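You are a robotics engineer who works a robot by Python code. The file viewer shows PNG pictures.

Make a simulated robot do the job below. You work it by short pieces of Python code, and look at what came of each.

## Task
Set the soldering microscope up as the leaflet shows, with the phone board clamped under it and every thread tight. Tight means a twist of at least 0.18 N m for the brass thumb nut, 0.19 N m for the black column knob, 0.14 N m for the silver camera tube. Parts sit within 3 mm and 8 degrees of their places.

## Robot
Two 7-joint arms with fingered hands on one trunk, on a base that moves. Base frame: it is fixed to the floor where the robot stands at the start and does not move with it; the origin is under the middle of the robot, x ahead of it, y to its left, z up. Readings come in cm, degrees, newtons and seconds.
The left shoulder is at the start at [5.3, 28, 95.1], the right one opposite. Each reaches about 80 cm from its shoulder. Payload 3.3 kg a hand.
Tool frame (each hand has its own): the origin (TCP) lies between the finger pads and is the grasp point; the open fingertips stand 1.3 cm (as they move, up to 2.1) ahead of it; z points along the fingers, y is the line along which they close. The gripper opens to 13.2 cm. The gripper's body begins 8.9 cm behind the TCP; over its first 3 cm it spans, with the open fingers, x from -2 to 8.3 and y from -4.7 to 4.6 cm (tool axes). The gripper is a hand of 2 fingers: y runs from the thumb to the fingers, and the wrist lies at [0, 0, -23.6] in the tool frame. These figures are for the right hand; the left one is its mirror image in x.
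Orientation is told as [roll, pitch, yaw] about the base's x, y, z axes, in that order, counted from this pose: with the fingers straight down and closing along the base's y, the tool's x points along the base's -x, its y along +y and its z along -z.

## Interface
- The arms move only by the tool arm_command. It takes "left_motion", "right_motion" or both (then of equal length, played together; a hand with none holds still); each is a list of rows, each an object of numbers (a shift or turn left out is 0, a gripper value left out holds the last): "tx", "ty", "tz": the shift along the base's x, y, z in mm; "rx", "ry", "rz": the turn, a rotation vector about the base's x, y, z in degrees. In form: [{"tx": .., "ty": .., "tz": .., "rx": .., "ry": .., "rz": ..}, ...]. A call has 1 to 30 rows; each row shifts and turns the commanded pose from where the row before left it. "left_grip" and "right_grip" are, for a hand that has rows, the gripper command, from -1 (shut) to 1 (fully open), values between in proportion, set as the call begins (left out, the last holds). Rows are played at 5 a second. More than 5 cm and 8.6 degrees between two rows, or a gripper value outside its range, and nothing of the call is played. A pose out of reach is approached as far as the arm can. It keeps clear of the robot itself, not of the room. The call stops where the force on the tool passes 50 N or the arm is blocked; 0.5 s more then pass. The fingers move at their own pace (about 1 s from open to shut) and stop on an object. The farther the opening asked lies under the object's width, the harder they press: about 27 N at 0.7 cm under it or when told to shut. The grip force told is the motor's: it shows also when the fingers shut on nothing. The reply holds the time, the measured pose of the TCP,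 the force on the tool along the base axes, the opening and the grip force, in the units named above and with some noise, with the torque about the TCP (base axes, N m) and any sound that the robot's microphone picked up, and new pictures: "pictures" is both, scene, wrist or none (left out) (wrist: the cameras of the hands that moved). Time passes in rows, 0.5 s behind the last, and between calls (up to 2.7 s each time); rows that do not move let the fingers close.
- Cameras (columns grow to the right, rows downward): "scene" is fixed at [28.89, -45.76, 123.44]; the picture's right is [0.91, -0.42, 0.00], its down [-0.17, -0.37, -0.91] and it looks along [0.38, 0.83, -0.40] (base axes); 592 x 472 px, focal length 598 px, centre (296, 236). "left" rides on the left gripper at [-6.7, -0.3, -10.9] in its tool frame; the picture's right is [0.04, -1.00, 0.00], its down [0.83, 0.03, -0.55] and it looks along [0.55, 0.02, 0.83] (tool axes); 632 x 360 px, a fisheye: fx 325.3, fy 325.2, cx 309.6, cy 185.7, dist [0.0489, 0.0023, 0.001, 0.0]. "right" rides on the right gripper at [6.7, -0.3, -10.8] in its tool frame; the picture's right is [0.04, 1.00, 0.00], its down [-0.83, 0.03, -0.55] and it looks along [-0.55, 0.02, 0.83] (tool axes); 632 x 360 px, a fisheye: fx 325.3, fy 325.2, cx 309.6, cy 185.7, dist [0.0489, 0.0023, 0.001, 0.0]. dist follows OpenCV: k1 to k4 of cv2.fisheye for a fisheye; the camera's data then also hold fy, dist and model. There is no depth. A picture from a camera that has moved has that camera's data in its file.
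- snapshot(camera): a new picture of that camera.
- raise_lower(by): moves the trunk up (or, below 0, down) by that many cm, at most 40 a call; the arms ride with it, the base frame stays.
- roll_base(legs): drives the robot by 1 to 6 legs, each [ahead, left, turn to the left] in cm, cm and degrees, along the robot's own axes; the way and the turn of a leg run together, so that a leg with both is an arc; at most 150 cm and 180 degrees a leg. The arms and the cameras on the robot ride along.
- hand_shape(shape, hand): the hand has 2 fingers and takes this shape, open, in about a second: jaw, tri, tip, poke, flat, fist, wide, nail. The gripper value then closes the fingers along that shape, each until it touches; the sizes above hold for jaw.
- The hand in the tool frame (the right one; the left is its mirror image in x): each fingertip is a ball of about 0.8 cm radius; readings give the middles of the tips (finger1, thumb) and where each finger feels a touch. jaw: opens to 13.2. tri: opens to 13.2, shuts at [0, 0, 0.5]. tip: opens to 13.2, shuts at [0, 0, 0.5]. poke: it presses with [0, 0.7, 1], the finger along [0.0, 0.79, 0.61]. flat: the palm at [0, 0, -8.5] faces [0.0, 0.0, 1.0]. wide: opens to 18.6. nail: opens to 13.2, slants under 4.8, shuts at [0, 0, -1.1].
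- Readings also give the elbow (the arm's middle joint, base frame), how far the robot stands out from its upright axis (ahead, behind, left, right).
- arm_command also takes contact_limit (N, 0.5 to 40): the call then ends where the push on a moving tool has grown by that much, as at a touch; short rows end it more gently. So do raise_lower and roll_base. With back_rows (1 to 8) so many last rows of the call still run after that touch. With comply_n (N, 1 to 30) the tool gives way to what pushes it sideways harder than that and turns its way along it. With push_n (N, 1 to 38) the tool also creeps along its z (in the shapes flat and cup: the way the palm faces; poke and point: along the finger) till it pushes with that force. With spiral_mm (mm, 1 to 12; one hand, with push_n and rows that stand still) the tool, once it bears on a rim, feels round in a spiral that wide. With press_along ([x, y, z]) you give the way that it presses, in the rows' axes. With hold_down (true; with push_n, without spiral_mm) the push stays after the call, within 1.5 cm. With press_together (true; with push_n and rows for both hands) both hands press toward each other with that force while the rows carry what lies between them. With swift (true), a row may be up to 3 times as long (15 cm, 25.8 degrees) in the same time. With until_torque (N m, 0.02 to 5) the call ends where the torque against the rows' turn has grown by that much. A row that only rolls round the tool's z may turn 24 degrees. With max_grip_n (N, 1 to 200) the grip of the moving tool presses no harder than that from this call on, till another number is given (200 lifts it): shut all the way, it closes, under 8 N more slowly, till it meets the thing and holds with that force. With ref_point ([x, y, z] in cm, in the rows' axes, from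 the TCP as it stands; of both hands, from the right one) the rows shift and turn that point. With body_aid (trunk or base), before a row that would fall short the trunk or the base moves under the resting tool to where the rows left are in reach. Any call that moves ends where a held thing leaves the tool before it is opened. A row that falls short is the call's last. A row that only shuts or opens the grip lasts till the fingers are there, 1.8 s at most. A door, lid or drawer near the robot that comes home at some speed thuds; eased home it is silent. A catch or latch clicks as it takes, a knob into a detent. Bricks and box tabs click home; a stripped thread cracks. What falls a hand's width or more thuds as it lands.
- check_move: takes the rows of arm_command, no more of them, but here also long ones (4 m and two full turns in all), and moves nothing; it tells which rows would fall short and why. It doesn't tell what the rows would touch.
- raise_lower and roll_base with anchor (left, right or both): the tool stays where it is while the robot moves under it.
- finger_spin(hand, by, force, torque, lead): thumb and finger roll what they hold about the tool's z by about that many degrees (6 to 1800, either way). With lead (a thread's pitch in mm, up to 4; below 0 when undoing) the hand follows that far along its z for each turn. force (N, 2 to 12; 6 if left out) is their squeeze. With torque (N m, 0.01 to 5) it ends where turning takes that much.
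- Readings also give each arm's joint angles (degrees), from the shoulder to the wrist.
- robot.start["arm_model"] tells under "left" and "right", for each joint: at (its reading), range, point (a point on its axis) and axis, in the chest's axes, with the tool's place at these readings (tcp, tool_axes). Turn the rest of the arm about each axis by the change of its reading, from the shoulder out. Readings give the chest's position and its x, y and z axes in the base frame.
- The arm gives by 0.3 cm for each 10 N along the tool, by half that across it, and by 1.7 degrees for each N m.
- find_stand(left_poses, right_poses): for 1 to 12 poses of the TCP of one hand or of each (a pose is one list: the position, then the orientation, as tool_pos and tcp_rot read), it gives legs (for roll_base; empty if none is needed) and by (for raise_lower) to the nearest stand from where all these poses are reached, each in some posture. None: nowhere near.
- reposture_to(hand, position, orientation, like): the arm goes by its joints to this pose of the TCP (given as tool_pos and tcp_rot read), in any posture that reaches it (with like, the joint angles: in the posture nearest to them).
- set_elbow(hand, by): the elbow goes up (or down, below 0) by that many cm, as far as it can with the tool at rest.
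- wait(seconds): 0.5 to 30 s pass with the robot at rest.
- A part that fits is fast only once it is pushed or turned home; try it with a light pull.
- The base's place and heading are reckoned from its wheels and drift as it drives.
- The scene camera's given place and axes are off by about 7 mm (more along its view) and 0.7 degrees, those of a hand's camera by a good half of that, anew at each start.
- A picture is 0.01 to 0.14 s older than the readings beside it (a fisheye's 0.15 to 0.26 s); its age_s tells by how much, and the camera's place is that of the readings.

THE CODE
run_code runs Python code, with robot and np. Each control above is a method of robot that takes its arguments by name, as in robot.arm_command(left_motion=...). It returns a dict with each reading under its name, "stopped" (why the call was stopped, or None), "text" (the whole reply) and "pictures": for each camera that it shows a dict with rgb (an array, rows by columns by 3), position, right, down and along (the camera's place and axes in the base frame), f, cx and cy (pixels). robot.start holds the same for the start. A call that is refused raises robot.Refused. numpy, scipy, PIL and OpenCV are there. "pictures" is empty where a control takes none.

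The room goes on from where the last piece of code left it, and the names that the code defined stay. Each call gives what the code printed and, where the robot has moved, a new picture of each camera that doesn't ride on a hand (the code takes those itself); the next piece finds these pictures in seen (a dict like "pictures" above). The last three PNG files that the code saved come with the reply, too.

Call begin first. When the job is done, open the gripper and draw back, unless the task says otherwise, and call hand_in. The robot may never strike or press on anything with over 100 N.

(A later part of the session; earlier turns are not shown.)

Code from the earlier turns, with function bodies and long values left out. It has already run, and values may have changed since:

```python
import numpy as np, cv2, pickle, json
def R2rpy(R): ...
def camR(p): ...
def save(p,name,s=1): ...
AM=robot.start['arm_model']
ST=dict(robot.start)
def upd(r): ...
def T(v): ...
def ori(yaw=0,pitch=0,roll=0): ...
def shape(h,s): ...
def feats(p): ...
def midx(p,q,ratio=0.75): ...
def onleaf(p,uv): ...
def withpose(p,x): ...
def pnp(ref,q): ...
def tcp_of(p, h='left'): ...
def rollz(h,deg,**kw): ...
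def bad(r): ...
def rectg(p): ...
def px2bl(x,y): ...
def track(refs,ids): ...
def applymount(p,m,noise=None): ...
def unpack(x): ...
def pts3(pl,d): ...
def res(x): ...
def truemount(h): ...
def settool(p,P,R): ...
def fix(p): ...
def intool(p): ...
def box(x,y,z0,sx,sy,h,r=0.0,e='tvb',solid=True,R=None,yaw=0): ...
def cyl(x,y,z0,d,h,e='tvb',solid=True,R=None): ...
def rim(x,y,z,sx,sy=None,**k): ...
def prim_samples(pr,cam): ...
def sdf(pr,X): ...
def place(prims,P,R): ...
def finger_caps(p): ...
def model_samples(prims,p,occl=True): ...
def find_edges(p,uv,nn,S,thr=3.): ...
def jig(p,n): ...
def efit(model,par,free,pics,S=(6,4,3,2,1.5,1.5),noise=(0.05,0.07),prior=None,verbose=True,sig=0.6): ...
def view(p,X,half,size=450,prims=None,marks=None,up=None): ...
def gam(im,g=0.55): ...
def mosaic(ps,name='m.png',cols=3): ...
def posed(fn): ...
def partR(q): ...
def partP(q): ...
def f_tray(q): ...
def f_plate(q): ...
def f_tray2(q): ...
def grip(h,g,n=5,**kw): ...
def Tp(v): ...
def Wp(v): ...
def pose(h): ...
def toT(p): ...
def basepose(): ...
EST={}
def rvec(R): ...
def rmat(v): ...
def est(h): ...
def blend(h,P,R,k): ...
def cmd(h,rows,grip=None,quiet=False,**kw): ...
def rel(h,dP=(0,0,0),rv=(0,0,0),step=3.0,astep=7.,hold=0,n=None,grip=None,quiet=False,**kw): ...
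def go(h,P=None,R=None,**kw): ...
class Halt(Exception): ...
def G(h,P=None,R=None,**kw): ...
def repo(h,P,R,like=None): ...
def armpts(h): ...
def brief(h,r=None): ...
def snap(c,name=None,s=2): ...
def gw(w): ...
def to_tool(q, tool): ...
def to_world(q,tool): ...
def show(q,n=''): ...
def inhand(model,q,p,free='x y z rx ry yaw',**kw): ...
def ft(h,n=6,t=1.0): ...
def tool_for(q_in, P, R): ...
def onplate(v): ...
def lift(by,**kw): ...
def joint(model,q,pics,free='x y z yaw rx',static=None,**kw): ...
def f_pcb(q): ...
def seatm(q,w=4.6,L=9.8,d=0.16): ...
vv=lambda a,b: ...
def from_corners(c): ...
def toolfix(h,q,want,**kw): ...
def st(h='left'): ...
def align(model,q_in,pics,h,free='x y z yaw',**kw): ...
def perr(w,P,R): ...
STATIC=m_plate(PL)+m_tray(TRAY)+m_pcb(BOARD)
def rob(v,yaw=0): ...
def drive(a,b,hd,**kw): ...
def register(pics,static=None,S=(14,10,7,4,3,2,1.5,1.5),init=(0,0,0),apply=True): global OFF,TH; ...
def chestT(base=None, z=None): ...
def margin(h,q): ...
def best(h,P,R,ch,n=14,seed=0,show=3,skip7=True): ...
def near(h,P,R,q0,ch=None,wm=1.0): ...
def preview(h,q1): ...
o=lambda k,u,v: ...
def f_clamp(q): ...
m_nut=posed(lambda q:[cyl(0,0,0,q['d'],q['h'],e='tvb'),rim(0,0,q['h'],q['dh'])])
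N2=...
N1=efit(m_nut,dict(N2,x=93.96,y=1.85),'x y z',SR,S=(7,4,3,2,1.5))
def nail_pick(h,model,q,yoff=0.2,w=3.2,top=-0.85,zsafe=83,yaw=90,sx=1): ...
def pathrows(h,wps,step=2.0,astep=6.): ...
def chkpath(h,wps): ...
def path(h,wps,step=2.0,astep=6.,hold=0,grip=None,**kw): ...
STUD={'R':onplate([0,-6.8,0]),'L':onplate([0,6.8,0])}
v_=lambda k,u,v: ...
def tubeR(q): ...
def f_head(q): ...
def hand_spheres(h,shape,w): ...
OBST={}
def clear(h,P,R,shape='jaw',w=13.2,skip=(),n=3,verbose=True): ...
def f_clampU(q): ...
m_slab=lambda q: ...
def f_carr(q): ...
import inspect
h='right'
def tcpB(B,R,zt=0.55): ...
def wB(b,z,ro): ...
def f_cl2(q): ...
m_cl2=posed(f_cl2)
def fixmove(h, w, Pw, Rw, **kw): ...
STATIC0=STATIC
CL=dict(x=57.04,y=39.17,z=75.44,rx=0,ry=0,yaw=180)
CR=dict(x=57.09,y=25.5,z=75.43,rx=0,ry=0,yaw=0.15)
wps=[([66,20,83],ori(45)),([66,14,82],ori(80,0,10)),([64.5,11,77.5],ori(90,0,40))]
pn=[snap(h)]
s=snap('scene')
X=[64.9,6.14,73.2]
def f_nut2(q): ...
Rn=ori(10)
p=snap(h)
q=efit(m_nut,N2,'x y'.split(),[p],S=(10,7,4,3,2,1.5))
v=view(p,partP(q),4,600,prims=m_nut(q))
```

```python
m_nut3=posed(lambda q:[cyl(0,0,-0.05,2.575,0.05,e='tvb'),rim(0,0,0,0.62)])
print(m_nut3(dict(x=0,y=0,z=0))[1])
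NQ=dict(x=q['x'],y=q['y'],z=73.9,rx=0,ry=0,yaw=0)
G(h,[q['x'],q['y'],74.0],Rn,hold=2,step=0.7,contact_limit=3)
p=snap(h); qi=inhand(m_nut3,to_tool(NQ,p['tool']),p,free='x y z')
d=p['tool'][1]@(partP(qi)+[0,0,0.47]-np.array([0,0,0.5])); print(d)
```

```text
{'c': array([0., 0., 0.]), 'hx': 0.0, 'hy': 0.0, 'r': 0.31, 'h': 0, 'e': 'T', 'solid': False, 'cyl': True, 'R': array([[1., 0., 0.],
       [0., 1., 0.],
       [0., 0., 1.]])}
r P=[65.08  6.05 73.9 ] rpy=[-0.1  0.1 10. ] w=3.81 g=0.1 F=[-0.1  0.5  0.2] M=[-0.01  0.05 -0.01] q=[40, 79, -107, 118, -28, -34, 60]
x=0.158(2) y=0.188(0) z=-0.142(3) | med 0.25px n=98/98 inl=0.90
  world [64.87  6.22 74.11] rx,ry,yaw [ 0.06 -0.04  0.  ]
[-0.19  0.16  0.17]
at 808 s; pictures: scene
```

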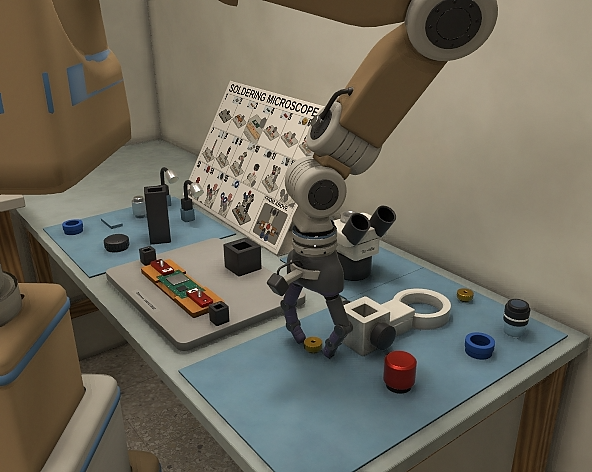

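```python
m_nut3=posed(lambda q:[cyl(0,0,-0.05,q.get('d',2.6),0.05,e='tvb'),rim(0,0,0,0.62)])
qi=inhand(m_nut3,to_tool(dict(NQ,d=2.6),p['tool']),p,free='x y d')
d=p['tool'][1]@np.array([qi['x'],qi['y'],0]); print(d)
rel(h,d,n=1,hold=2,quiet=True)
p=snap(h); qi=inhand(m_nut3,to_tool(dict(NQ,d=qi['d']),p['tool']),p,free='x y')
grip(h,-1,8,max_grip_n=8); print(ST['right_fingertips'])
rel(h,[0,0,1.0],n=2,hold=2)
p=snap(h); qi=inhand(m_nut3,qi,p,free='x y z'); qi2=inhand(m_nut3,qi,p,free='x y z rx ry')
v=view(p,est(h)[0],3,600,prims=m_nut3(to_world(qi,p['tool']))); save(gam(v,0.7),'a.png')
```

```text
x=0.043(1) y=0.196(0) d=2.609(1) | med 0.31px n=98/98 inl=0.92
  world [64.98  6.25 73.91] rx,ry,yaw [ 0.06 -0.04  0.  ]
[-0.08  0.19 -0.  ]
x=0.003(1) y=-0.048(0) | med 0.35px n=97/97 inl=0.91
  world [64.94  6.22 73.9 ] rx,ry,yaw [ 0.06 -0.04 -0.05]
r P=[64.83  6.29 74.  ] rpy=[-0.1  0.1 10. ] w=2.1 g=7.8 F=[ 0.  -0.   0.3] M=[-0.01 -0.01  0.02] q=[40, 79, -106, 118, -28, -34, 60] | right_touch: [[-0.13, 1.16, 0.53], [0.06, -1.23, 0.47]]
[[0.09, 1.92, 0.49], [-0.01, -1.88, 0.47]]
r P=[64.85  6.28 75.  ] rpy=[-0.1  0.1 10. ] w=2.1 g=7.8 F=[ 0.1 -0.  -0.2] M=[-0.02  0.01  0.  ] q=[41, 80, -106, 120, -30, -34, 61] | right_touch: [[-0.04, 1.19, 0.44], [0.07, -1.37, 0.52]]
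x=-0.082(2) y=0.025(1) z=0.145(4) | med 0.24px n=80/91 inl=0.86
  world [64.96  6.31 74.86] rx,ry,yaw [ 0.05 -0.02 -0.09]
x=-0.077(4) y=0.021(1) z=0.136(6) rx=0.644(104) ry=0.563(86) | med 0.20px n=79/91 inl=0.87
  world [64.95  6.31 74.87] rx,ry,yaw [ 0.69  0.54 -0.09]
at 812 s; pictures: scene, a.png
```

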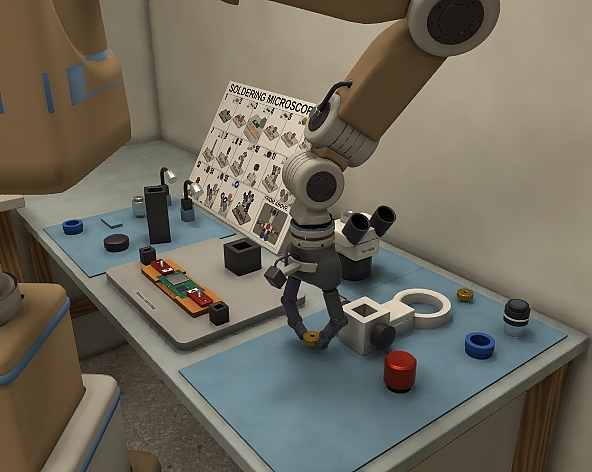

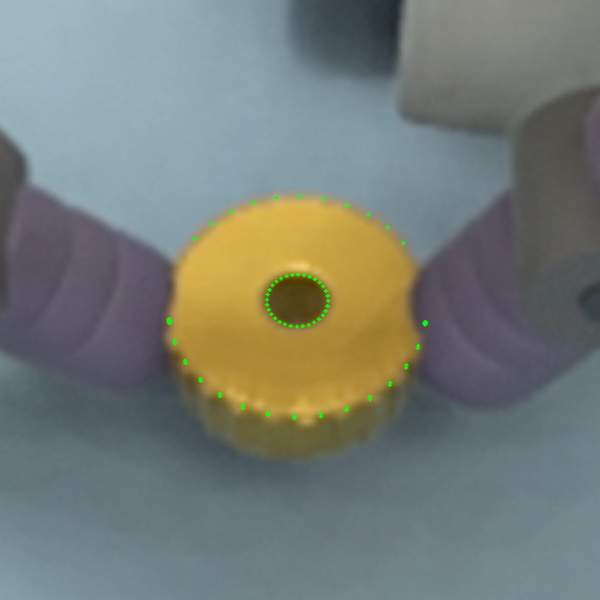

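```python
QI=dict(qi,z=0.11,x=-0.06)
Rn=ori(90)
tg=np.r_[STUD['R'][:2],78.6]; Pt=tg-Rn@partP(QI)
wps=[([66,8,80],ori(15)),([66,17,81],ori(50)),([60,24,81],ori(85)),(Pt+[0,0,1],Rn),(Pt,Rn)]
for P_,R_ in wps: clear(h,P_,R_,'jaw',2.1,skip=('nut2',))
path(h,wps,step=2.5,astep=7,hold=3)
p=snap(h); QI=inhand(m_nut3,QI,p,free='x y')
STATIC=STATIC0+m_cl2(CL)+m_cl2(CR)
w_=align(m_nut3,QI,[p],h,free='x y z'); show(w_); print(STUD['R'])
v=view(p,partP(w_)-[0,0,2],5,700,prims=m_nut3(to_world(QI,p['tool']))+STATIC); save(gam(v,0.7),'a.png')
```

```text
clear [66  8 80] [(2.6, 'carrier', [0, -2, 0]), (8.5, 'slab', [0, 3, -1]), (9.8, 'red', [0, -4, -2])]
clear [66 17 81] [(5.9, 'slab', [0, 2, 0]), (6.5, 'plate', [0, 2, 0]), (8.0, 'carrier', [0, -3, -1])]
clear [60 24 81] [(3.6, 'plate', [0, 2, 0]), (5.9, 'slab', [0, 2, 0]), (15.3, 'head', [0, -5, -4])]
clear [57.2 25.5 79.7] [(2.5, 'plate', [0, 2, 0]), (4.6, 'slab', [0, 2, 0]), (18.1, 'head', [0, -5, -4])]
clear [57.2 25.5 78.7] [(1.6, 'plate', [0, 2, 0]), (3.6, 'slab', [0, 2, 0]), (18.0, 'head', [0, -5, -4])]
r P=[57.16 25.4  78.59] rpy=[ 0.  -0.3 89.9] w=2.13 g=8.0 F=[-0.7  0.1 -0.4] M=[-0.01 -0.02  0.01] q=[68, 36, -112, 123, -68, -35, 43] | right_touch: [[-0.04, 1.29, 0.46], [0.04, -1.24, 0.38]]
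x=-0.075(1) y=0.049(1) | med 0.34px n=67/88 inl=0.96
  world [57.14 25.52 78.54] rx,ry,yaw [ 0.26  0.17 79.81]
x=57.146(1) y=25.450(3) z=78.674(6) | med 0.26px n=487/617 inl=0.83
 [57.15 25.45 78.67] rx,ry,yaw [ 0.26  0.17 79.81]
[57.13 25.53 73.79]
at 816 s; pictures: scene, a.png
```

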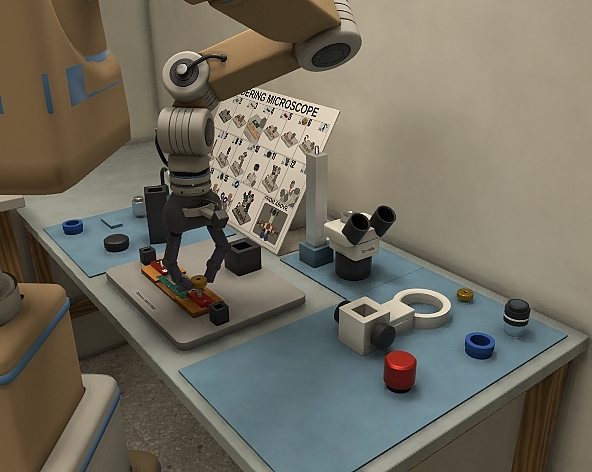

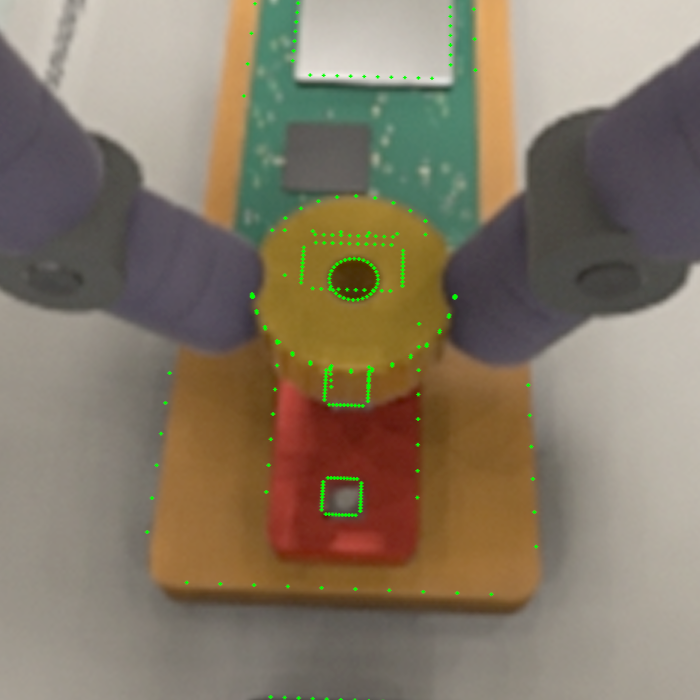

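```python
m_nut3=posed(lambda q:[cyl(0,0,-0.05,q.get('d',2.6),0.05,e='tvb'),rim(0,0,0,0.62),cyl(0,0,-1.0,2.55,0.93,e='')])
rel(h,[-0.01,0.07,-0.3],n=1,hold=2,quiet=True)
p=snap(h); w_=align(m_nut3,QI,[p],h,free='x y z')
d=np.r_[STUD['R'][:2]-partP(w_)[:2],0]; print(d)
if np.linalg.norm(d)>0.05: rel(h,d,n=1,hold=2,quiet=True)
r=rel(h,[0,0,-1.5],n=15,contact_limit=2.0)
p=snap(h); QI2=inhand(m_nut3,QI,p,free='x y rx ry'); w_=align(m_nut3,QI,[p],h,free='x y z')
s=snap('scene')
mosaic([gam(view(x,partP(w_)-[0,0,1],3.5,600,up=[0,0,1]),0.7) for x in (p,s)],'a.png',2)
```

```text
x=57.015(1) y=25.574(4) z=78.311(6) | med 0.29px n=474/516 inl=0.79
[ 0.12 -0.04  0.  ]
r P=[57.12 25.53 77.44] rpy=[ 0.1 -0.3 89.9] w=2.21 g=7.9 F=[-0.8 -0.9  1.4] M=[-0.02  0.01 -0.01] q=[66, 36, -112, 120, -66, -36, 40] STOP:stopped in row 13 (right hand): the force on the tool changed by as much as was asked; the commanded pose now lies on the row's line, as far along as the tool got | right_touch: [[-0.04, 1.28, 0.52], [-0.05, -1.28, 0.4]] / stopped in row 13 (right hand): the force on the tool changed by as much as was asked; the commanded pose now lies on the row's line, as far along as the tool got
x=-0.096(1) y=0.082(1) rx=-0.320(144) ry=-1.937(102) | med 0.29px n=80/90 inl=0.90
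  world [57.07 25.61 77.32] rx,ry,yaw [ 2.25 -0.42 79.8 ]
x=57.114(1) y=25.495(3) z=77.439(5) | med 0.28px n=445/518 inl=0.85
at 821 s; pictures: scene, a.png
```

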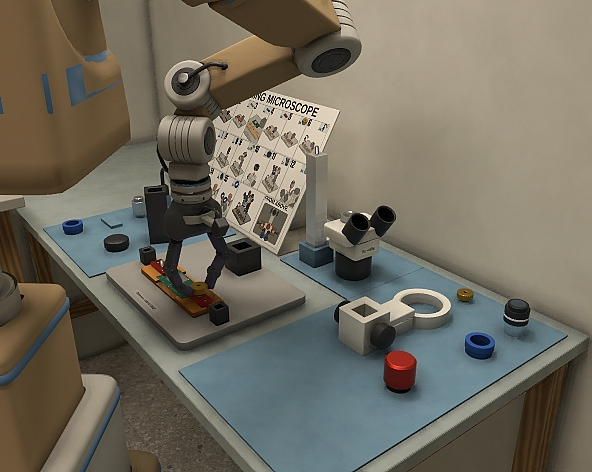

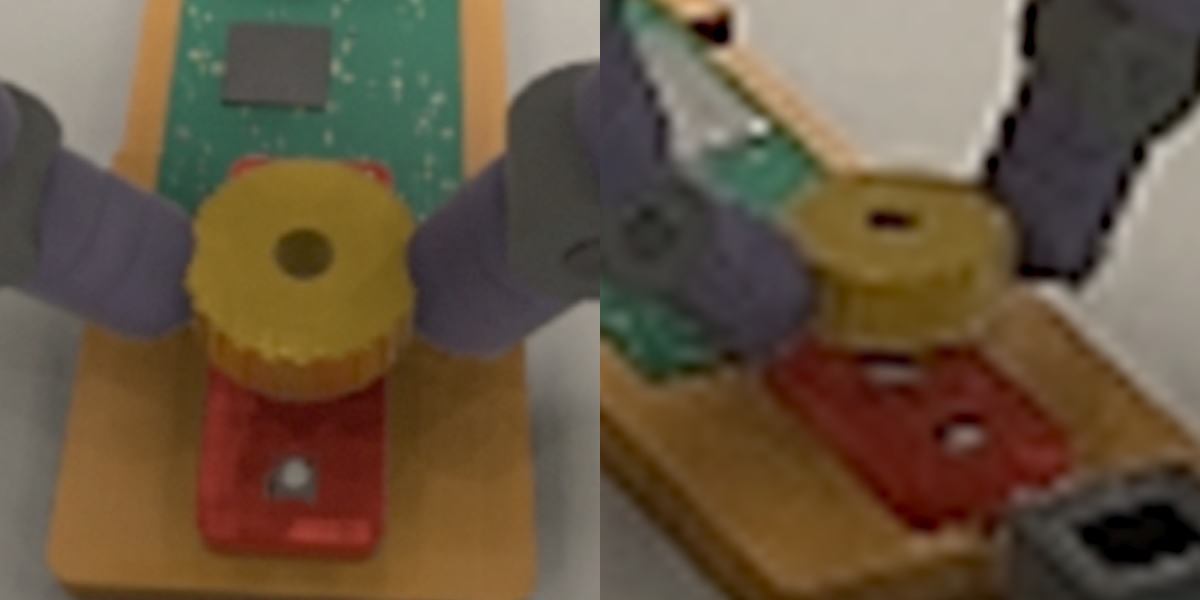

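```python
print(AM['right']['range'])
r=rel(h,[0.02,0,0],n=3,push_n=2)
for i in range(2):
    r=rel(h,[0,0,0],[0,0,-55],n=8,push_n=2,until_torque=0.08)
    if r['stopped']: break
p=snap(h); QI2=inhand(m_nut3,QI2,p,free='x y rx ry'); w_=align(m_nut3,QI2,[p],h,free='x y z')
s=snap('scene')
mosaic([gam(view(x,partP(w_)-[0,0,1],3.5,600,up=[0,0,1]),0.7) for x in (p,s)],'a.png',2)
```

```text
[[-66.0, 170.0], [-23.0, 147.0], [-147.0, 147.0], [2.0, 144.0], [-84.0, 84.0], [-115.0, 115.0], [-172.0, 172.0]]
r P=[57.13 25.53 77.44] rpy=[ 0.1 -0.3 89.9] w=2.21 g=7.8 F=[-0.5 -0.3  1.7] M=[ 0.01 -0.   -0.03] q=[66, 36, -112, 120, -66, -36, 40] | right_touch: [[-0.03, 1.28, 0.55], [0.02, -1.34, 0.36]]
r P=[57.14 25.53 77.43] rpy=[ 0.  -0.2 34.9] w=2.21 g=7.8 F=[-1.  -0.7  0.6] M=[0.05 0.03 0.03] q=[61, 38, -106, 120, -71, -37, 94] | right_touch: [[0.04, 1.23, 0.45], [-0.01, -1.31, 0.41]]
r P=[57.13 25.49 77.47] rpy=[  0.2  -0.  -20.2] w=2.21 g=7.7 F=[ 0.4 -2.2  2.9] M=[0.03 0.01 0.  ] q=[57, 38, -99, 119, -75, -38, 148] | right_touch: [[-0.03, 1.27, 0.53], [0.01, -1.27, 0.36]]
x=-0.094(1) y=0.052(0) rx=-1.108(130) ry=-0.307(75) | med 0.31px n=80/90 inl=0.94
  world [57.24 25.51 77.34] rx,ry,yaw [ -0.83   0.08 -30.33]
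x=57.169(3) y=25.546(1) z=77.462(5) | med 0.40px n=243/471 inl=0.66
at 826 s; pictures: scene, a.png
```

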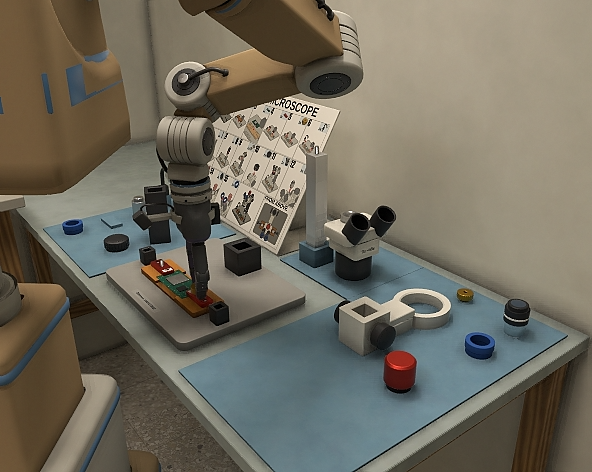

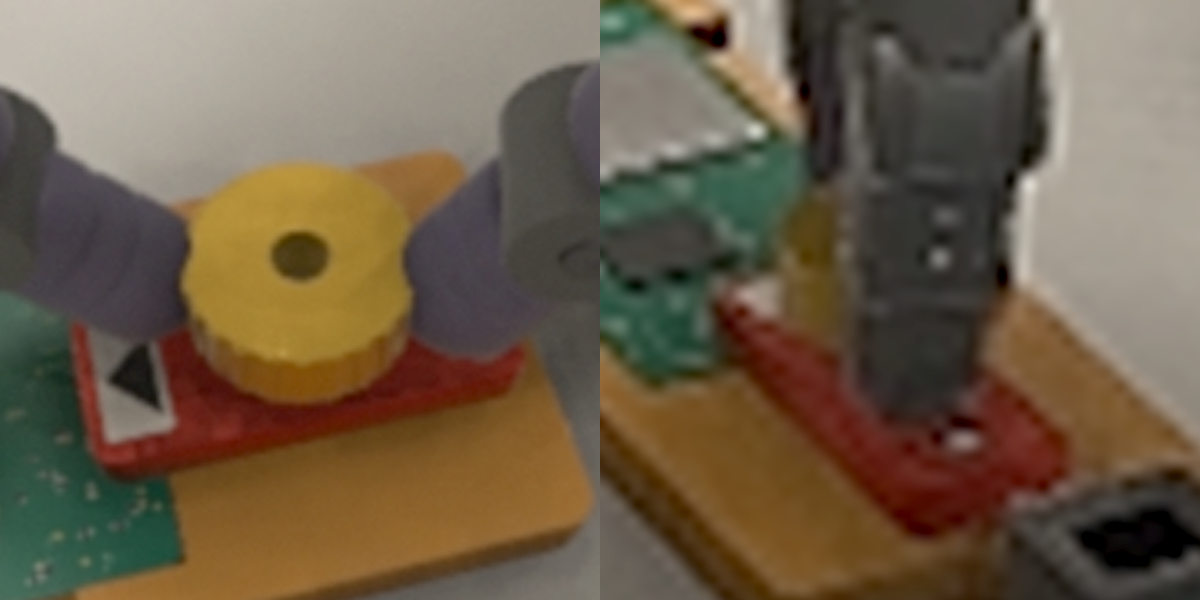

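```python
rel(h,[0,0,0.03],n=1,quiet=True)
grip(h,gw(3.4),4,quiet=True)
G(h,[STUD['R'][0],STUD['R'][1],77.5],ori(90),astep=8,hold=2)
p=snap(h)
g=dict(NQ,x=STUD['R'][0],y=STUD['R'][1],z=77.42,d=2.61)
q=joint(m_nut3,g,[p],free='z'); q2=joint(m_nut3,q,[p],free='x z rx ry')
r=upd(robot.finger_spin(hand=h,by=360,force=5,torque=0.08,lead=1.0)); EST.pop(h,None); brief(h,r)
p=snap(h); q=joint(m_nut3,q,[p],free='z')
s=snap('scene')
mosaic([gam(view(x,partP(w_)-[0,0,1],3.5,600,up=[0,0,1]),0.7) for x in (p,s)],'a.png',2)
```

```text
r P=[57.21 25.48 77.48] rpy=[ 0.4  0.  89.9] w=3.31 g=0.0 F=[-0.  -0.1  0.4] M=[ 0.02  0.01 -0.03] q=[67, 36, -113, 120, -65, -35, 40]
z=77.389(2) | med 0.37px n=497/541 inl=0.72
x=57.094(1) z=77.387(2) rx=0.826(76) ry=-0.923(112) | med 0.30px n=488/540 inl=0.80
r P=[57.05 25.5  77.24] rpy=[-0.2  0.3 89.7] w=3.02 g=0.1 F=[ 0.3  0.2 -0.2] M=[-0.01  0.02 -0.01] q=[51, 38, -92, 118, -81, -39, 38] | fingers rolled: 360.0 / strokes: 6
z=77.216(1) | med 0.36px n=481/534 inl=0.72
at 867 s; pictures: scene, a.png
```

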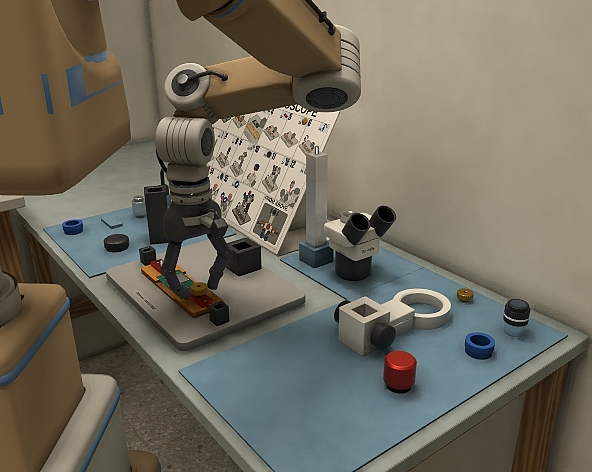

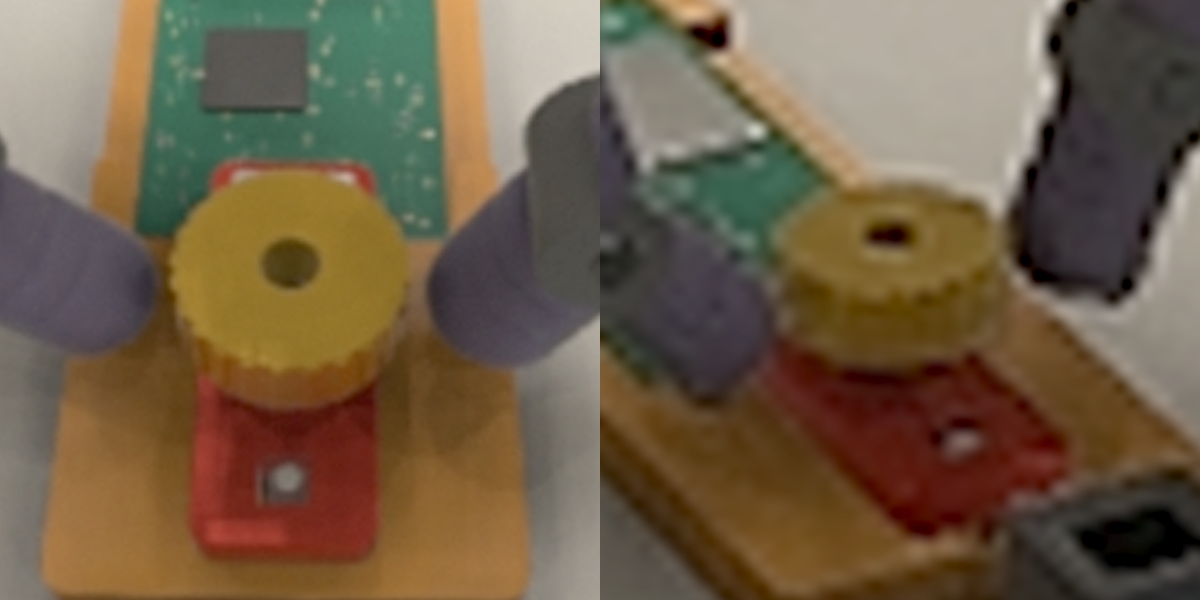

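```python
r=upd(robot.finger_spin(hand=h,by=900,force=6,torque=0.08,lead=1.6)); EST.pop(h,None); brief(h,r)
p=snap(h); q=joint(m_nut3,dict(q,z=76.95),[p],free='z')
s=snap('scene')
mosaic([gam(view(x,partP(w_)-[0,0,1],3.5,600,up=[0,0,1]),0.7) for x in (p,s)],'a.png',2)
```

```text
r P=[56.95 25.41 76.94] rpy=[ 0.   0.5 89.1] w=2.96 g=0.1 F=[ 0.1  0.6 -0.1] M=[-0.02  0.03 -0.03] q=[48, 38, -87, 117, -83, -40, 37] | fingers rolled: 900.0 / strokes: 7
z=76.951(1) | med 0.33px n=448/536 inl=0.78
at 927 s; pictures: scene, a.png
```

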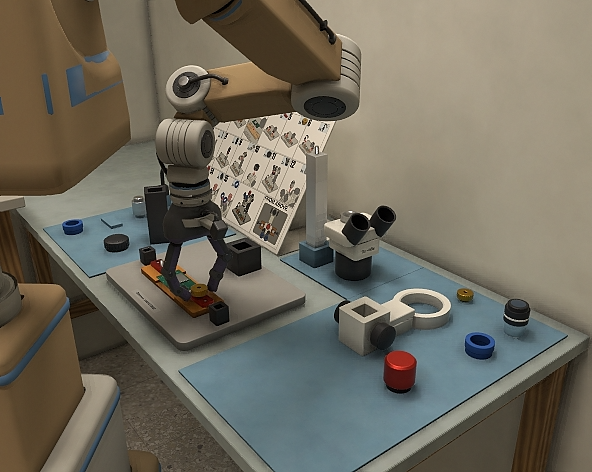

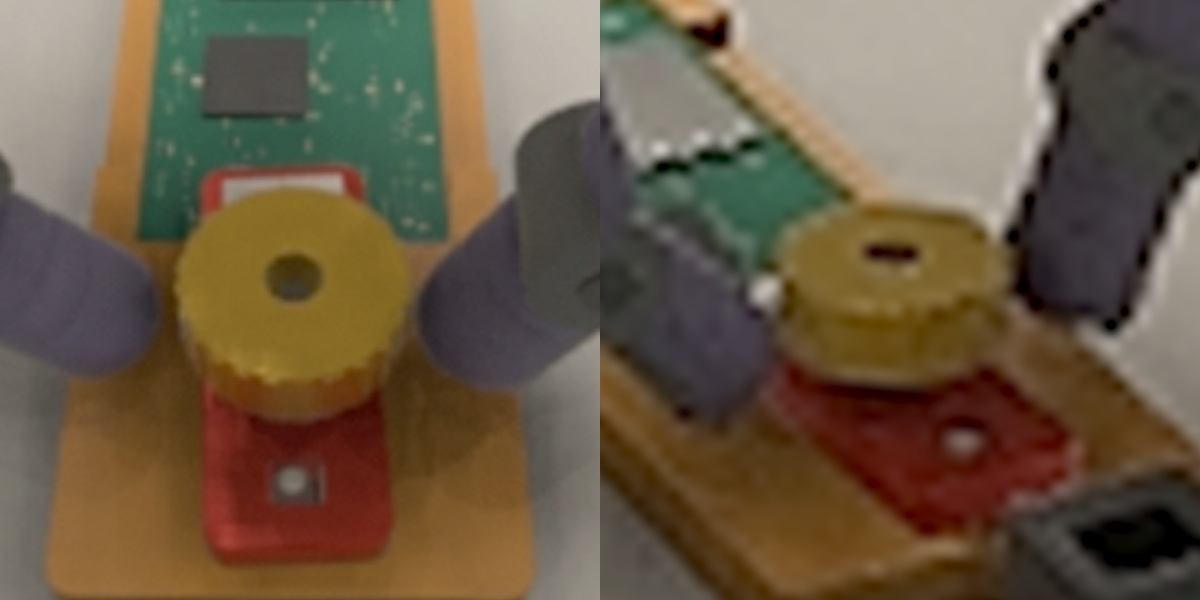

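```python
def ftm(h,n=5,t=0.5):
    Fs=[];Ms=[]
    for i in range(n):
        r=upd(robot.wait(seconds=t)); Fs.append(T(r.get(h+'_mean force',r[h+'_contact_force']))); Ms.append(T(r[h+'_ft_torque']))
    return np.mean(Fs,0),np.mean(Ms,0),np.std(Ms,0)
qi=inhand(m_nut3,to_tool(dict(q,z=76.95),p['tool']),p,free='x y z')
qz=to_tool(q,q['_pics'][0]['tool'] if '_pics' in q and 'tool' in q['_pics'][0] else p['tool']); show(qz)
d=p['tool'][1]@(partP(qi)-[0,0,0.08]); print(d)
```

```text
x=-0.096(3) y=0.006(1) z=-0.159(4) | med 0.24px n=86/97 inl=0.88
  world [56.99 25.5  77.08] rx,ry,yaw [ 0.02  0.01 -0.  ]
 [-0.2   0.01 -0.01] rx,ry,yaw [0 0 0]
[-0.01  0.1   0.24]
at 927 s; pictures: none, as the robot has not moved
```

```python
def vtool(p,static=None,noise=(0.3,0.15),S=(8,6,4,3,2,1.5,1.5),verbose=True):
    stc=static or STATIC
    o_=efit(lambda q:stc,{},[],[p],S=S,noise=noise,verbose=verbose)
    pp=o_['_pics'][0]
    D=camR(pp).T@camR(p)
    P=pp['position']+D@(p['tool'][0]-p['position']); return P,D@p['tool'][1],pp
NR=dict(NQ,x=STUD['R'][0],y=STUD['R'][1],z=76.95,d=2.61)
Pv,Rv,pp=vtool(p,STATIC0+m_nut3(NR)); print(Pv,R2rpy(Rv),p['tool'][0])
Pv,Rv,pp=vtool(p,STATIC0+m_nut3(NR),noise=(0.3,0.5)); print(Pv,R2rpy(Rv),p['tool'][0])
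v=view(pp,partP(NR),7,800,prims=STATIC0+m_nut3(NR)); save(gam(v,0.6),'a.png')
```

```text
| med 0.30px n=337/433 inl=0.77
[57.15 25.33 76.96] [ 0.08  0.36 89.26] [57.11 25.38 76.89]
 | med 0.31px n=338/434 inl=0.73
[57.15 25.33 76.95] [ 0.14  0.18 89.26] [57.11 25.38 76.89]
at 927 s; pictures: a.png
```

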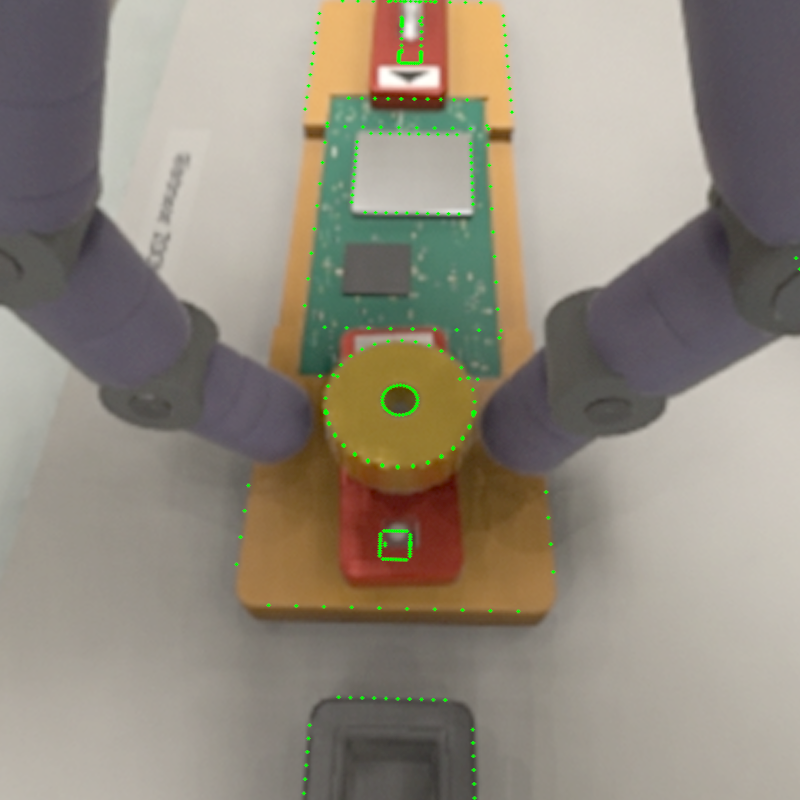

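```python
rel(h,[-0.02,0.17,0.08],n=1,hold=2,quiet=True)
F0,M0,sd=ftm(h,6); print('free',F0,M0,sd)
grip(h,-1,7,max_grip_n=200); print(ST['right_fingertips'])
F,M,sd=ftm(h,3); print('grip',F-F0,M-M0)
tot=0
for i in range(6):
    r=rel(h,[0,0,0],[0,0,-8],n=3,hold=1,quiet=True); tot+=8
    F,M,sd=ftm(h,2); print(tot,F-F0,(M-M0).round(3),ST['right_gripper_width'],r['stopped'])
    if abs(M[2]-M0[2])>0.2: break
brief(h,r)
```

```text
free [-0.01  0.13  0.11] [-0.    0.01  0.  ] [0.02 0.02 0.02]
r P=[57.08 25.57 76.99] rpy=[ 0.   0.6 89.2] w=2.14 g=27.2 F=[1.2 0.1 0.1] M=[-0.01  0.02  0.03] q=[49, 38, -89, 117, -82, -40, 37] | right_touch: [[0.02, 1.22, 0.42], [-0.06, -1.32, 0.4]]
[[-0.03, 1.7, 0.57], [-0.06, -1.75, 0.44]]
grip [ 2.03  0.15 -0.28] [0.01 0.   0.03]
8 [ 2.7  -0.78 -0.  ] [-0.    0.    0.05] 2.17 None
16 [ 2.9  -1.13 -0.43] [-0.   -0.03  0.02] 2.13 None
24 [ 3.07 -0.48  0.13] [-0.03 -0.01  0.04] 2.13 None
32 [ 3.09 -1.1  -0.27] [-0.02 -0.   -0.  ] 2.13 None
40 [ 2.98 -1.11 -0.25] [ 0.01 -0.01  0.02] 2.13 None
48 [ 3.08 -1.38  0.01] [ 0.01 -0.01  0.03] 2.13 None
r P=[57.13 25.57 76.98] rpy=[-0.3  0.6 41.1] w=2.13 g=26.4 F=[ 2.3 -0.3  0.3] M=[ 0.03 -0.02  0.03] q=[61, 37, -106, 118, -71, -36, 88] | right_touch: [[0.0, 1.26, 0.42], [-0.02, -1.32, 0.46]]
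at 946 s; pictures: scene
```

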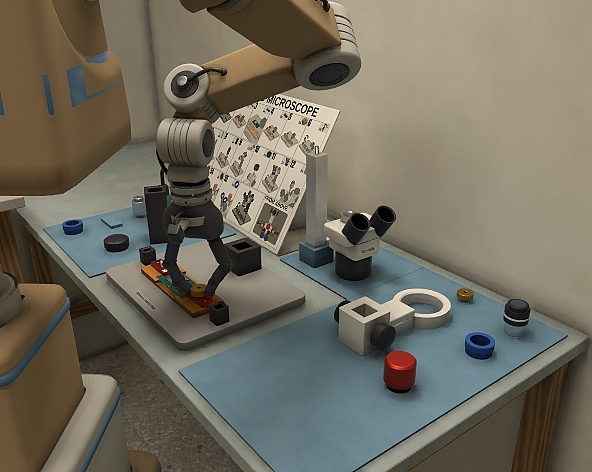

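```python
rel(h,[0.04,-0.02,0],n=1,quiet=True)
def twist(h,deg,lim,rate=4.0,lead=0.0):
    n=int(np.ceil(deg/rate)); P,R=est(h); z=R[:,2]
    y0=R.copy()
    r=rel(h,z*lead*deg/360,z*deg,n=n,until_torque=lim,quiet=True)
    done=rvec(pose(h)[1]@y0.T)@z
    F,M,sd=ftm(h,3)
    print(f"turned {done:.0f}",'F',F.round(1),'Mz',round(float(-M@z),3),'w',ST[h+'_gripper_width'],'q7',round(ST[h+'_joint angles'][6]),'|',r['stopped'])
    return r,done,float(-M@z)
r,dn,mz=twist(h,70,0.12,lead=0.11)
```

```text
turned 70 F [ 2.6 -1.3 -0. ] Mz 0.107 w 2.17 q7 157 | None
at 952 s; pictures: scene
```

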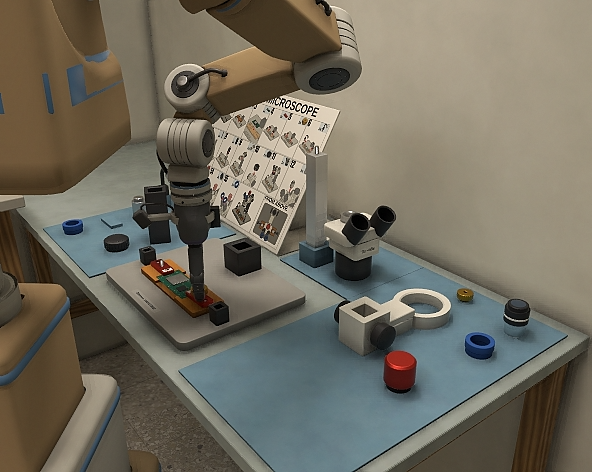

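```python
def regrip(h,back,wopen,n=7):
    z=est(h)[1][:,2]
    grip(h,gw(wopen),4,quiet=True)
    rel(h,[0,0,0],-z*back,astep=8,hold=1,quiet=True)
    F0,M0,_=ftm(h,4)
    grip(h,-1,n,quiet=True)
    F,M,_=ftm(h,1); print('regrip F',(F-F0).round(1),'M0',M0.round(3),'w',ST[h+'_gripper_width'],ST[h+'_grasp_force'])
    return M0
def tighten(h,goal,M0,step=6,nmax=12):
    z=est(h)[1][:,2]; tot=0
    for i in range(nmax):
        r=rel(h,[0,0,0],z*step,n=2,hold=1,quiet=True); tot+=step
        F,M,sd=ftm(h,3); mz=float(-(M-M0)@z)
        if mz>goal-0.04: F,M2,sd=ftm(h,4); mz=float(-((3*M+4*M2)/7-M0)@z)
        print(tot,'Mz',round(mz,3),'F',F.round(1),'w',ST[h+'_gripper_width'],'q7',round(ST[h+'_joint angles'][6]),[l for l in r['text'].split('\n') if 'sound' in l or 'crack' in l or 'click' in l],r['stopped'] or '')
        if mz>=goal or r['stopped'] or abs(ST[h+'_joint angles'][6])>160: break
    return mz
M0=regrip(h,110,3.3)
mz=tighten(h,0.24,M0)
```

```text
regrip F [1.8 3.3 0. ] M0 [ 0.01 -0.    0.02] w 2.21 26.9
6 Mz 0.122 F [ 3.8  4.  -0.1] w 2.21 q7 55 [] 
12 Mz 0.066 F [2.4 2.9 0.2] w 2.21 q7 60 [] 
18 Mz 0.119 F [0.7 0.8 0. ] w 2.2 q7 66 [] 
24 Mz 0.126 F [2.4 0.2 0.1] w 2.2 q7 72 [] 
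30 Mz 0.129 F [ 3.  -0.4 -0.2] w 2.2 q7 78 [] 
36 Mz 0.146 F [ 0.9  0.6 -0.2] w 2.21 q7 84 [] 
42 Mz 0.152 F [ 0.5  0.  -0.1] w 2.21 q7 90 [] 
48 Mz 0.145 F [ 2.5 -0.8 -0. ] w 2.2 q7 96 [] 
54 Mz 0.156 F [ 2.5 -1.2  0.1] w 2.2 q7 102 [] 
60 Mz 0.173 F [ 2.2 -1.1  0.2] w 2.2 q7 108 [] 
66 Mz 0.208 F [ 2.9 -1.7  0.1] w 2.21 q7 114 [] 
72 Mz 0.204 F [ 1.6 -3.2  0.2] w 2.2 q7 120 []
at 993 s; pictures: scene
```

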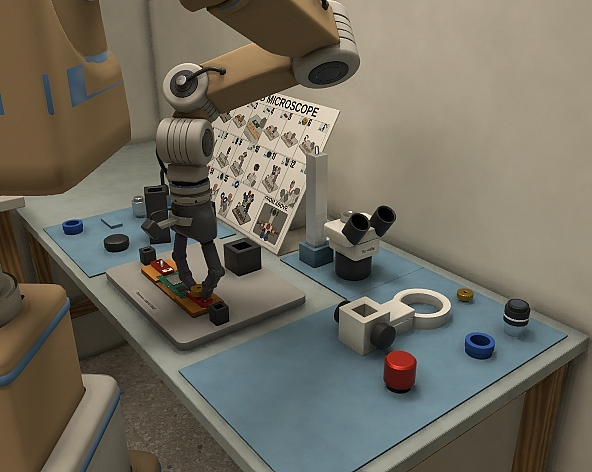

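```python
M0=np.zeros(3)+[0,0,0.005]
mz=tighten(h,0.255,M0,step=8,nmax=4)
```

```text
8 Mz 0.255 F [ 2.2 -2.3  0.4] w 2.21 q7 127 [] 
16 Mz 0.266 F [ 2.3 -2.  -0. ] w 2.21 q7 135 []
at 1001 s; pictures: scene
```

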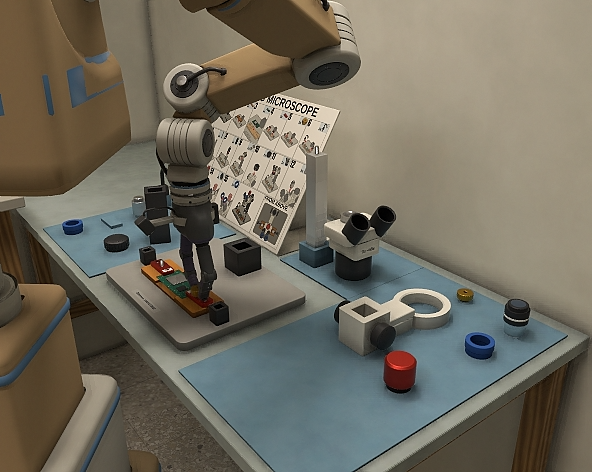

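```python
grip(h,gw(3.8),5)
F0,M0,sd=ftm(h,6); print('zero',F0,M0.round(3))
p=snap(h); q=joint(m_nut3,NR,[p],free='x y z')
rel(h,[1,0,4],n=2,quiet=True)
OBST.pop('nut2',None); OBST['nutR']=[cyl(*STUD['R'][:2],75.4,2.6,1.55)]
Pn=np.array([93.86,1.94,73.95])
for yw in (0,30,60,90):
    for pi in (0,-5):
        print(yw,pi,end=' '); clear(h,Pn,ori(yw,pi),'jaw',3.8,skip=('nut1',))
print(chestT(), ST['trunk travel left (down, up)'])
wps=[([62,25,83],ori(0)),([70,18,86],ori(0)),([78,8,86],ori(0)),([90,2,84],ori(0)),(Pn,ori(0))]
chkpath(h,wps)
```

```text
r P=[57.   25.48 76.98] rpy=[-0.6  0.1 -6.8] w=4.04 g=0.1 F=[ 0.5 -0.5  0.2] M=[ 0.03  0.03 -0.03] q=[62, 37, -106, 118, -70, -36, 136]
zero [ 0.23 -0.09 -0.03] [-0.    0.01 -0.02]
x=57.025(2) y=25.519(1) z=77.111(4) | med 0.35px n=439/486 inl=0.82
0 0 clear [93.9  1.9 74. ] [(2.3, 'wall', [0, 0, -16]), (3.3, 'eye1', [0, -5, -5]), (3.9, 'carrier', [0, 3, 0])]
0 -5 clear [93.9  1.9 74. ] [(3.2, 'eye1', [0, -5, -5]), (3.7, 'wall', [0, 0, -16]), (3.9, 'carrier', [0, 3, 0])]
30 0 clear [93.9  1.9 74. ] [(2.0, 'carrier', [0, 4, -1]), (2.3, 'wall', [0, 0, -16]), (5.1, 'eye1', [0, -5, -5])]
30 -5 clear [93.9  1.9 74. ] [(1.8, 'carrier', [0, 4, -1]), (3.2, 'wall', [0, -5, -5]), (4.9, 'eye1', [0, -5, -5])]
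60 0 clear [93.9  1.9 74. ] [(0.3, 'carrier', [0, 4, -1]), (0.8, 'wall', [0, -5, -5]), (7.0, 'eye1', [8, 0, -12])]
60 -5 clear [93.9  1.9 74. ] [(0.1, 'carrier', [0, 4, -1]), (1.2, 'wall', [0, -5, -5]), (6.9, 'eye1', [8, 0, -12])]
90 0 clear [93.9  1.9 74. ] [(-0.0, 'carrier', [0, 4, -1]), (0.1, 'wall', [0, -5, -5]), (6.8, 'eye1', [8, 0, -12])]
90 -5 clear [93.9  1.9 74. ] [(-0.3, 'carrier', [0, 4, -1]), (0.5, 'wall', [0, -5, -5]), (6.7, 'eye1', [8, 0, -12])]
(array([ 25.12,  24.58, 126.52]), array([[ 0.64, -0.77,  0.01],
       [ 0.77,  0.64,  0.01],
       [-0.01, -0.  ,  1.  ]])) [-54.6, 21.5]
every row is in reach
right fingertips at the last pose, as now bent (base frame): [[90.4, 25.8, 73.5], [91.7, 20.5, 73.6]]
at 1007 s; pictures: scene
```

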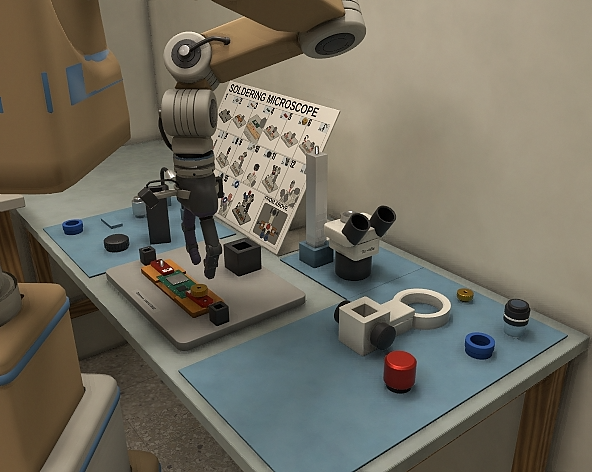

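```python
Rn=ori(0)
wps=[([62,25,84],Rn),([70,17,87],Rn),([78,7,87],Rn),([91,2,83],Rn),([93.86,1.94,76.5],Rn)]
for P_,R_ in wps: clear(h,P_,R_,'jaw',3.8,skip=('nut1',))
path(h,wps[:4],step=3.5); G(h,*wps[4],hold=3,step=1.5,contact_limit=5)
p=snap(h); NQ1=dict(NQ,x=93.86,y=1.94,z=73.87,d=2.61)
q=efit(m_nut3,NQ1,'x y'.split(),[p],S=(14,10,7,4,3,2,1.5))
v=view(p,partP(q),4,600,prims=m_nut3(q)); save(gam(v,0.7),'a.png')
```

```text
clear [62 25 84] [(6.8, 'nutR', [0, 3, 0]), (6.9, 'plate', [0, 3, 0]), (8.9, 'slab', [0, 3, 0])]
clear [70 17 87] [(10.1, 'head', [0, -3, 0]), (10.6, 'carrier', [0, -3, 0]), (11.7, 'column', [0, 5, -5])]
clear [78  7 87] [(5.2, 'head', [0, 4, -1]), (8.4, 'carrier', [0, -3, 0]), (14.0, 'column', [0, 5, -5])]
clear [91  2 83] [(5.2, 'wall', [0, 0, -16]), (6.8, 'head', [0, 5, -4]), (7.5, 'carrier', [0, 3, 0])]
clear [93.9  1.9 76.5] [(2.3, 'wall', [0, 0, -16]), (4.1, 'carrier', [0, 3, 0]), (4.2, 'eye1', [0, -5, -3])]
r P=[90.85  2.02 83.  ] rpy=[ 0.   0.  -0.3] w=4.04 g=0.1 F=[0.1 0.7 0. ] M=[-0.02  0.   -0.04] q=[79, 80, -113, 68, -56, 11, 42]
r P=[93.79  1.94 76.5 ] rpy=[ 0.   0.  -0.4] w=4.04 g=0.1 F=[ 0.2 -0.2 -0.1] M=[-0.02  0.    0.03] q=[62, 63, -116, 39, -43, 28, 42]
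x=93.757(5) y=1.862(5) | med 0.30px n=97/97 inl=0.97
at 1015 s; pictures: scene, a.png
```

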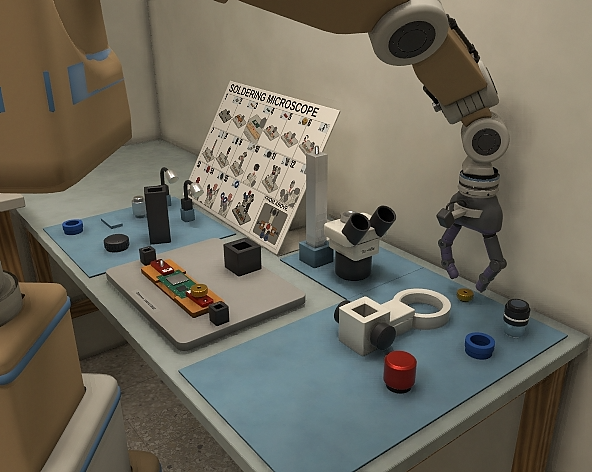

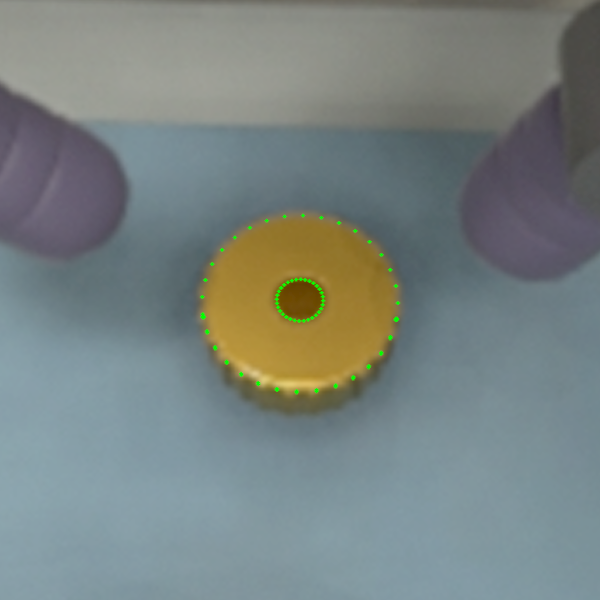

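```python
NQ1=dict(NQ1,x=q['x'],y=q['y'])
G(h,[q['x'],q['y'],73.97],Rn,hold=2,step=0.7,contact_limit=3)
p=snap(h); qi=inhand(m_nut3,to_tool(NQ1,p['tool']),p,free='x y'); qj=inhand(m_nut3,qi,p,free='x y z')
d=p['tool'][1]@np.array([(qi['x']+qj['x'])/2,qi['y'],0]); print(d)
if np.linalg.norm(d)>0.06: rel(h,d,n=1,hold=2,quiet=True)
grip(h,-1,8,max_grip_n=8); print(ST['right_fingertips'])
rel(h,[0,0,1.0],n=2,hold=2)
p=snap(h); qi=inhand(m_nut3,dict(qi,x=0,y=0),p,free='x y z'); qi2=inhand(m_nut3,qi,p,free='x y z rx ry')
v=view(p,est(h)[0],3,600,prims=m_nut3(to_world(qi,p['tool']))); save(gam(v,0.7),'a.png')
```

```text
r P=[93.88  1.94 74.01] rpy=[0.1 0.1 0. ] w=4.04 g=0.0 F=[ 0.2  0.4 -0.2] M=[ 0.02 -0.05 -0.01] q=[56, 57, -119, 29, -36, 34, 46]
x=-0.024(0) y=-0.027(0) | med 0.29px n=98/98 inl=0.88
  world [93.86  1.88 73.84] rx,ry,yaw [ 0.03 -0.09 -0.06]
x=0.063(2) y=-0.027(0) z=0.019(3) | med 0.22px n=97/97 inl=0.91
  world [93.78  1.88 73.98] rx,ry,yaw [ 0.03 -0.09 -0.06]
[-0.02 -0.03  0.  ]
r P=[93.89  1.93 74.  ] rpy=[-0.   0.1  0. ] w=2.4 g=8.0 F=[ 0.1  0.  -0.1] M=[-0.   -0.02  0.01] q=[56, 57, -119, 29, -36, 34, 46] | right_touch: [[0.07, 1.3, 0.37], [0.0, -1.13, 0.4]]
[[0.03, 1.86, 0.46], [-0.01, -1.88, 0.39]]
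r P=[93.83  1.95 75.06] rpy=[-0.   0.1  0. ] w=2.4 g=7.8 F=[-0.1 -0.4 -0.3] M=[ 0.04  0.   -0.03] q=[59, 60, -118, 34, -39, 31, 44] | right_touch: [[0.02, 1.24, 0.47], [-0.02, -1.22, 0.33]]
x=-0.053(3) y=0.078(1) z=0.127(5) | med 0.30px n=78/90 inl=0.78
  world [93.91  2.01 74.9 ] rx,ry,yaw [ 0.01 -0.06 -0.05]
x=-0.111(4) y=0.079(1) z=0.222(7) rx=-1.007(117) ry=-1.186(106) | med 0.24px n=79/79 inl=0.91
  world [93.97  2.01 74.8 ] rx,ry,yaw [-1.   -1.25 -0.05]
at 1020 s; pictures: scene, a.png
```

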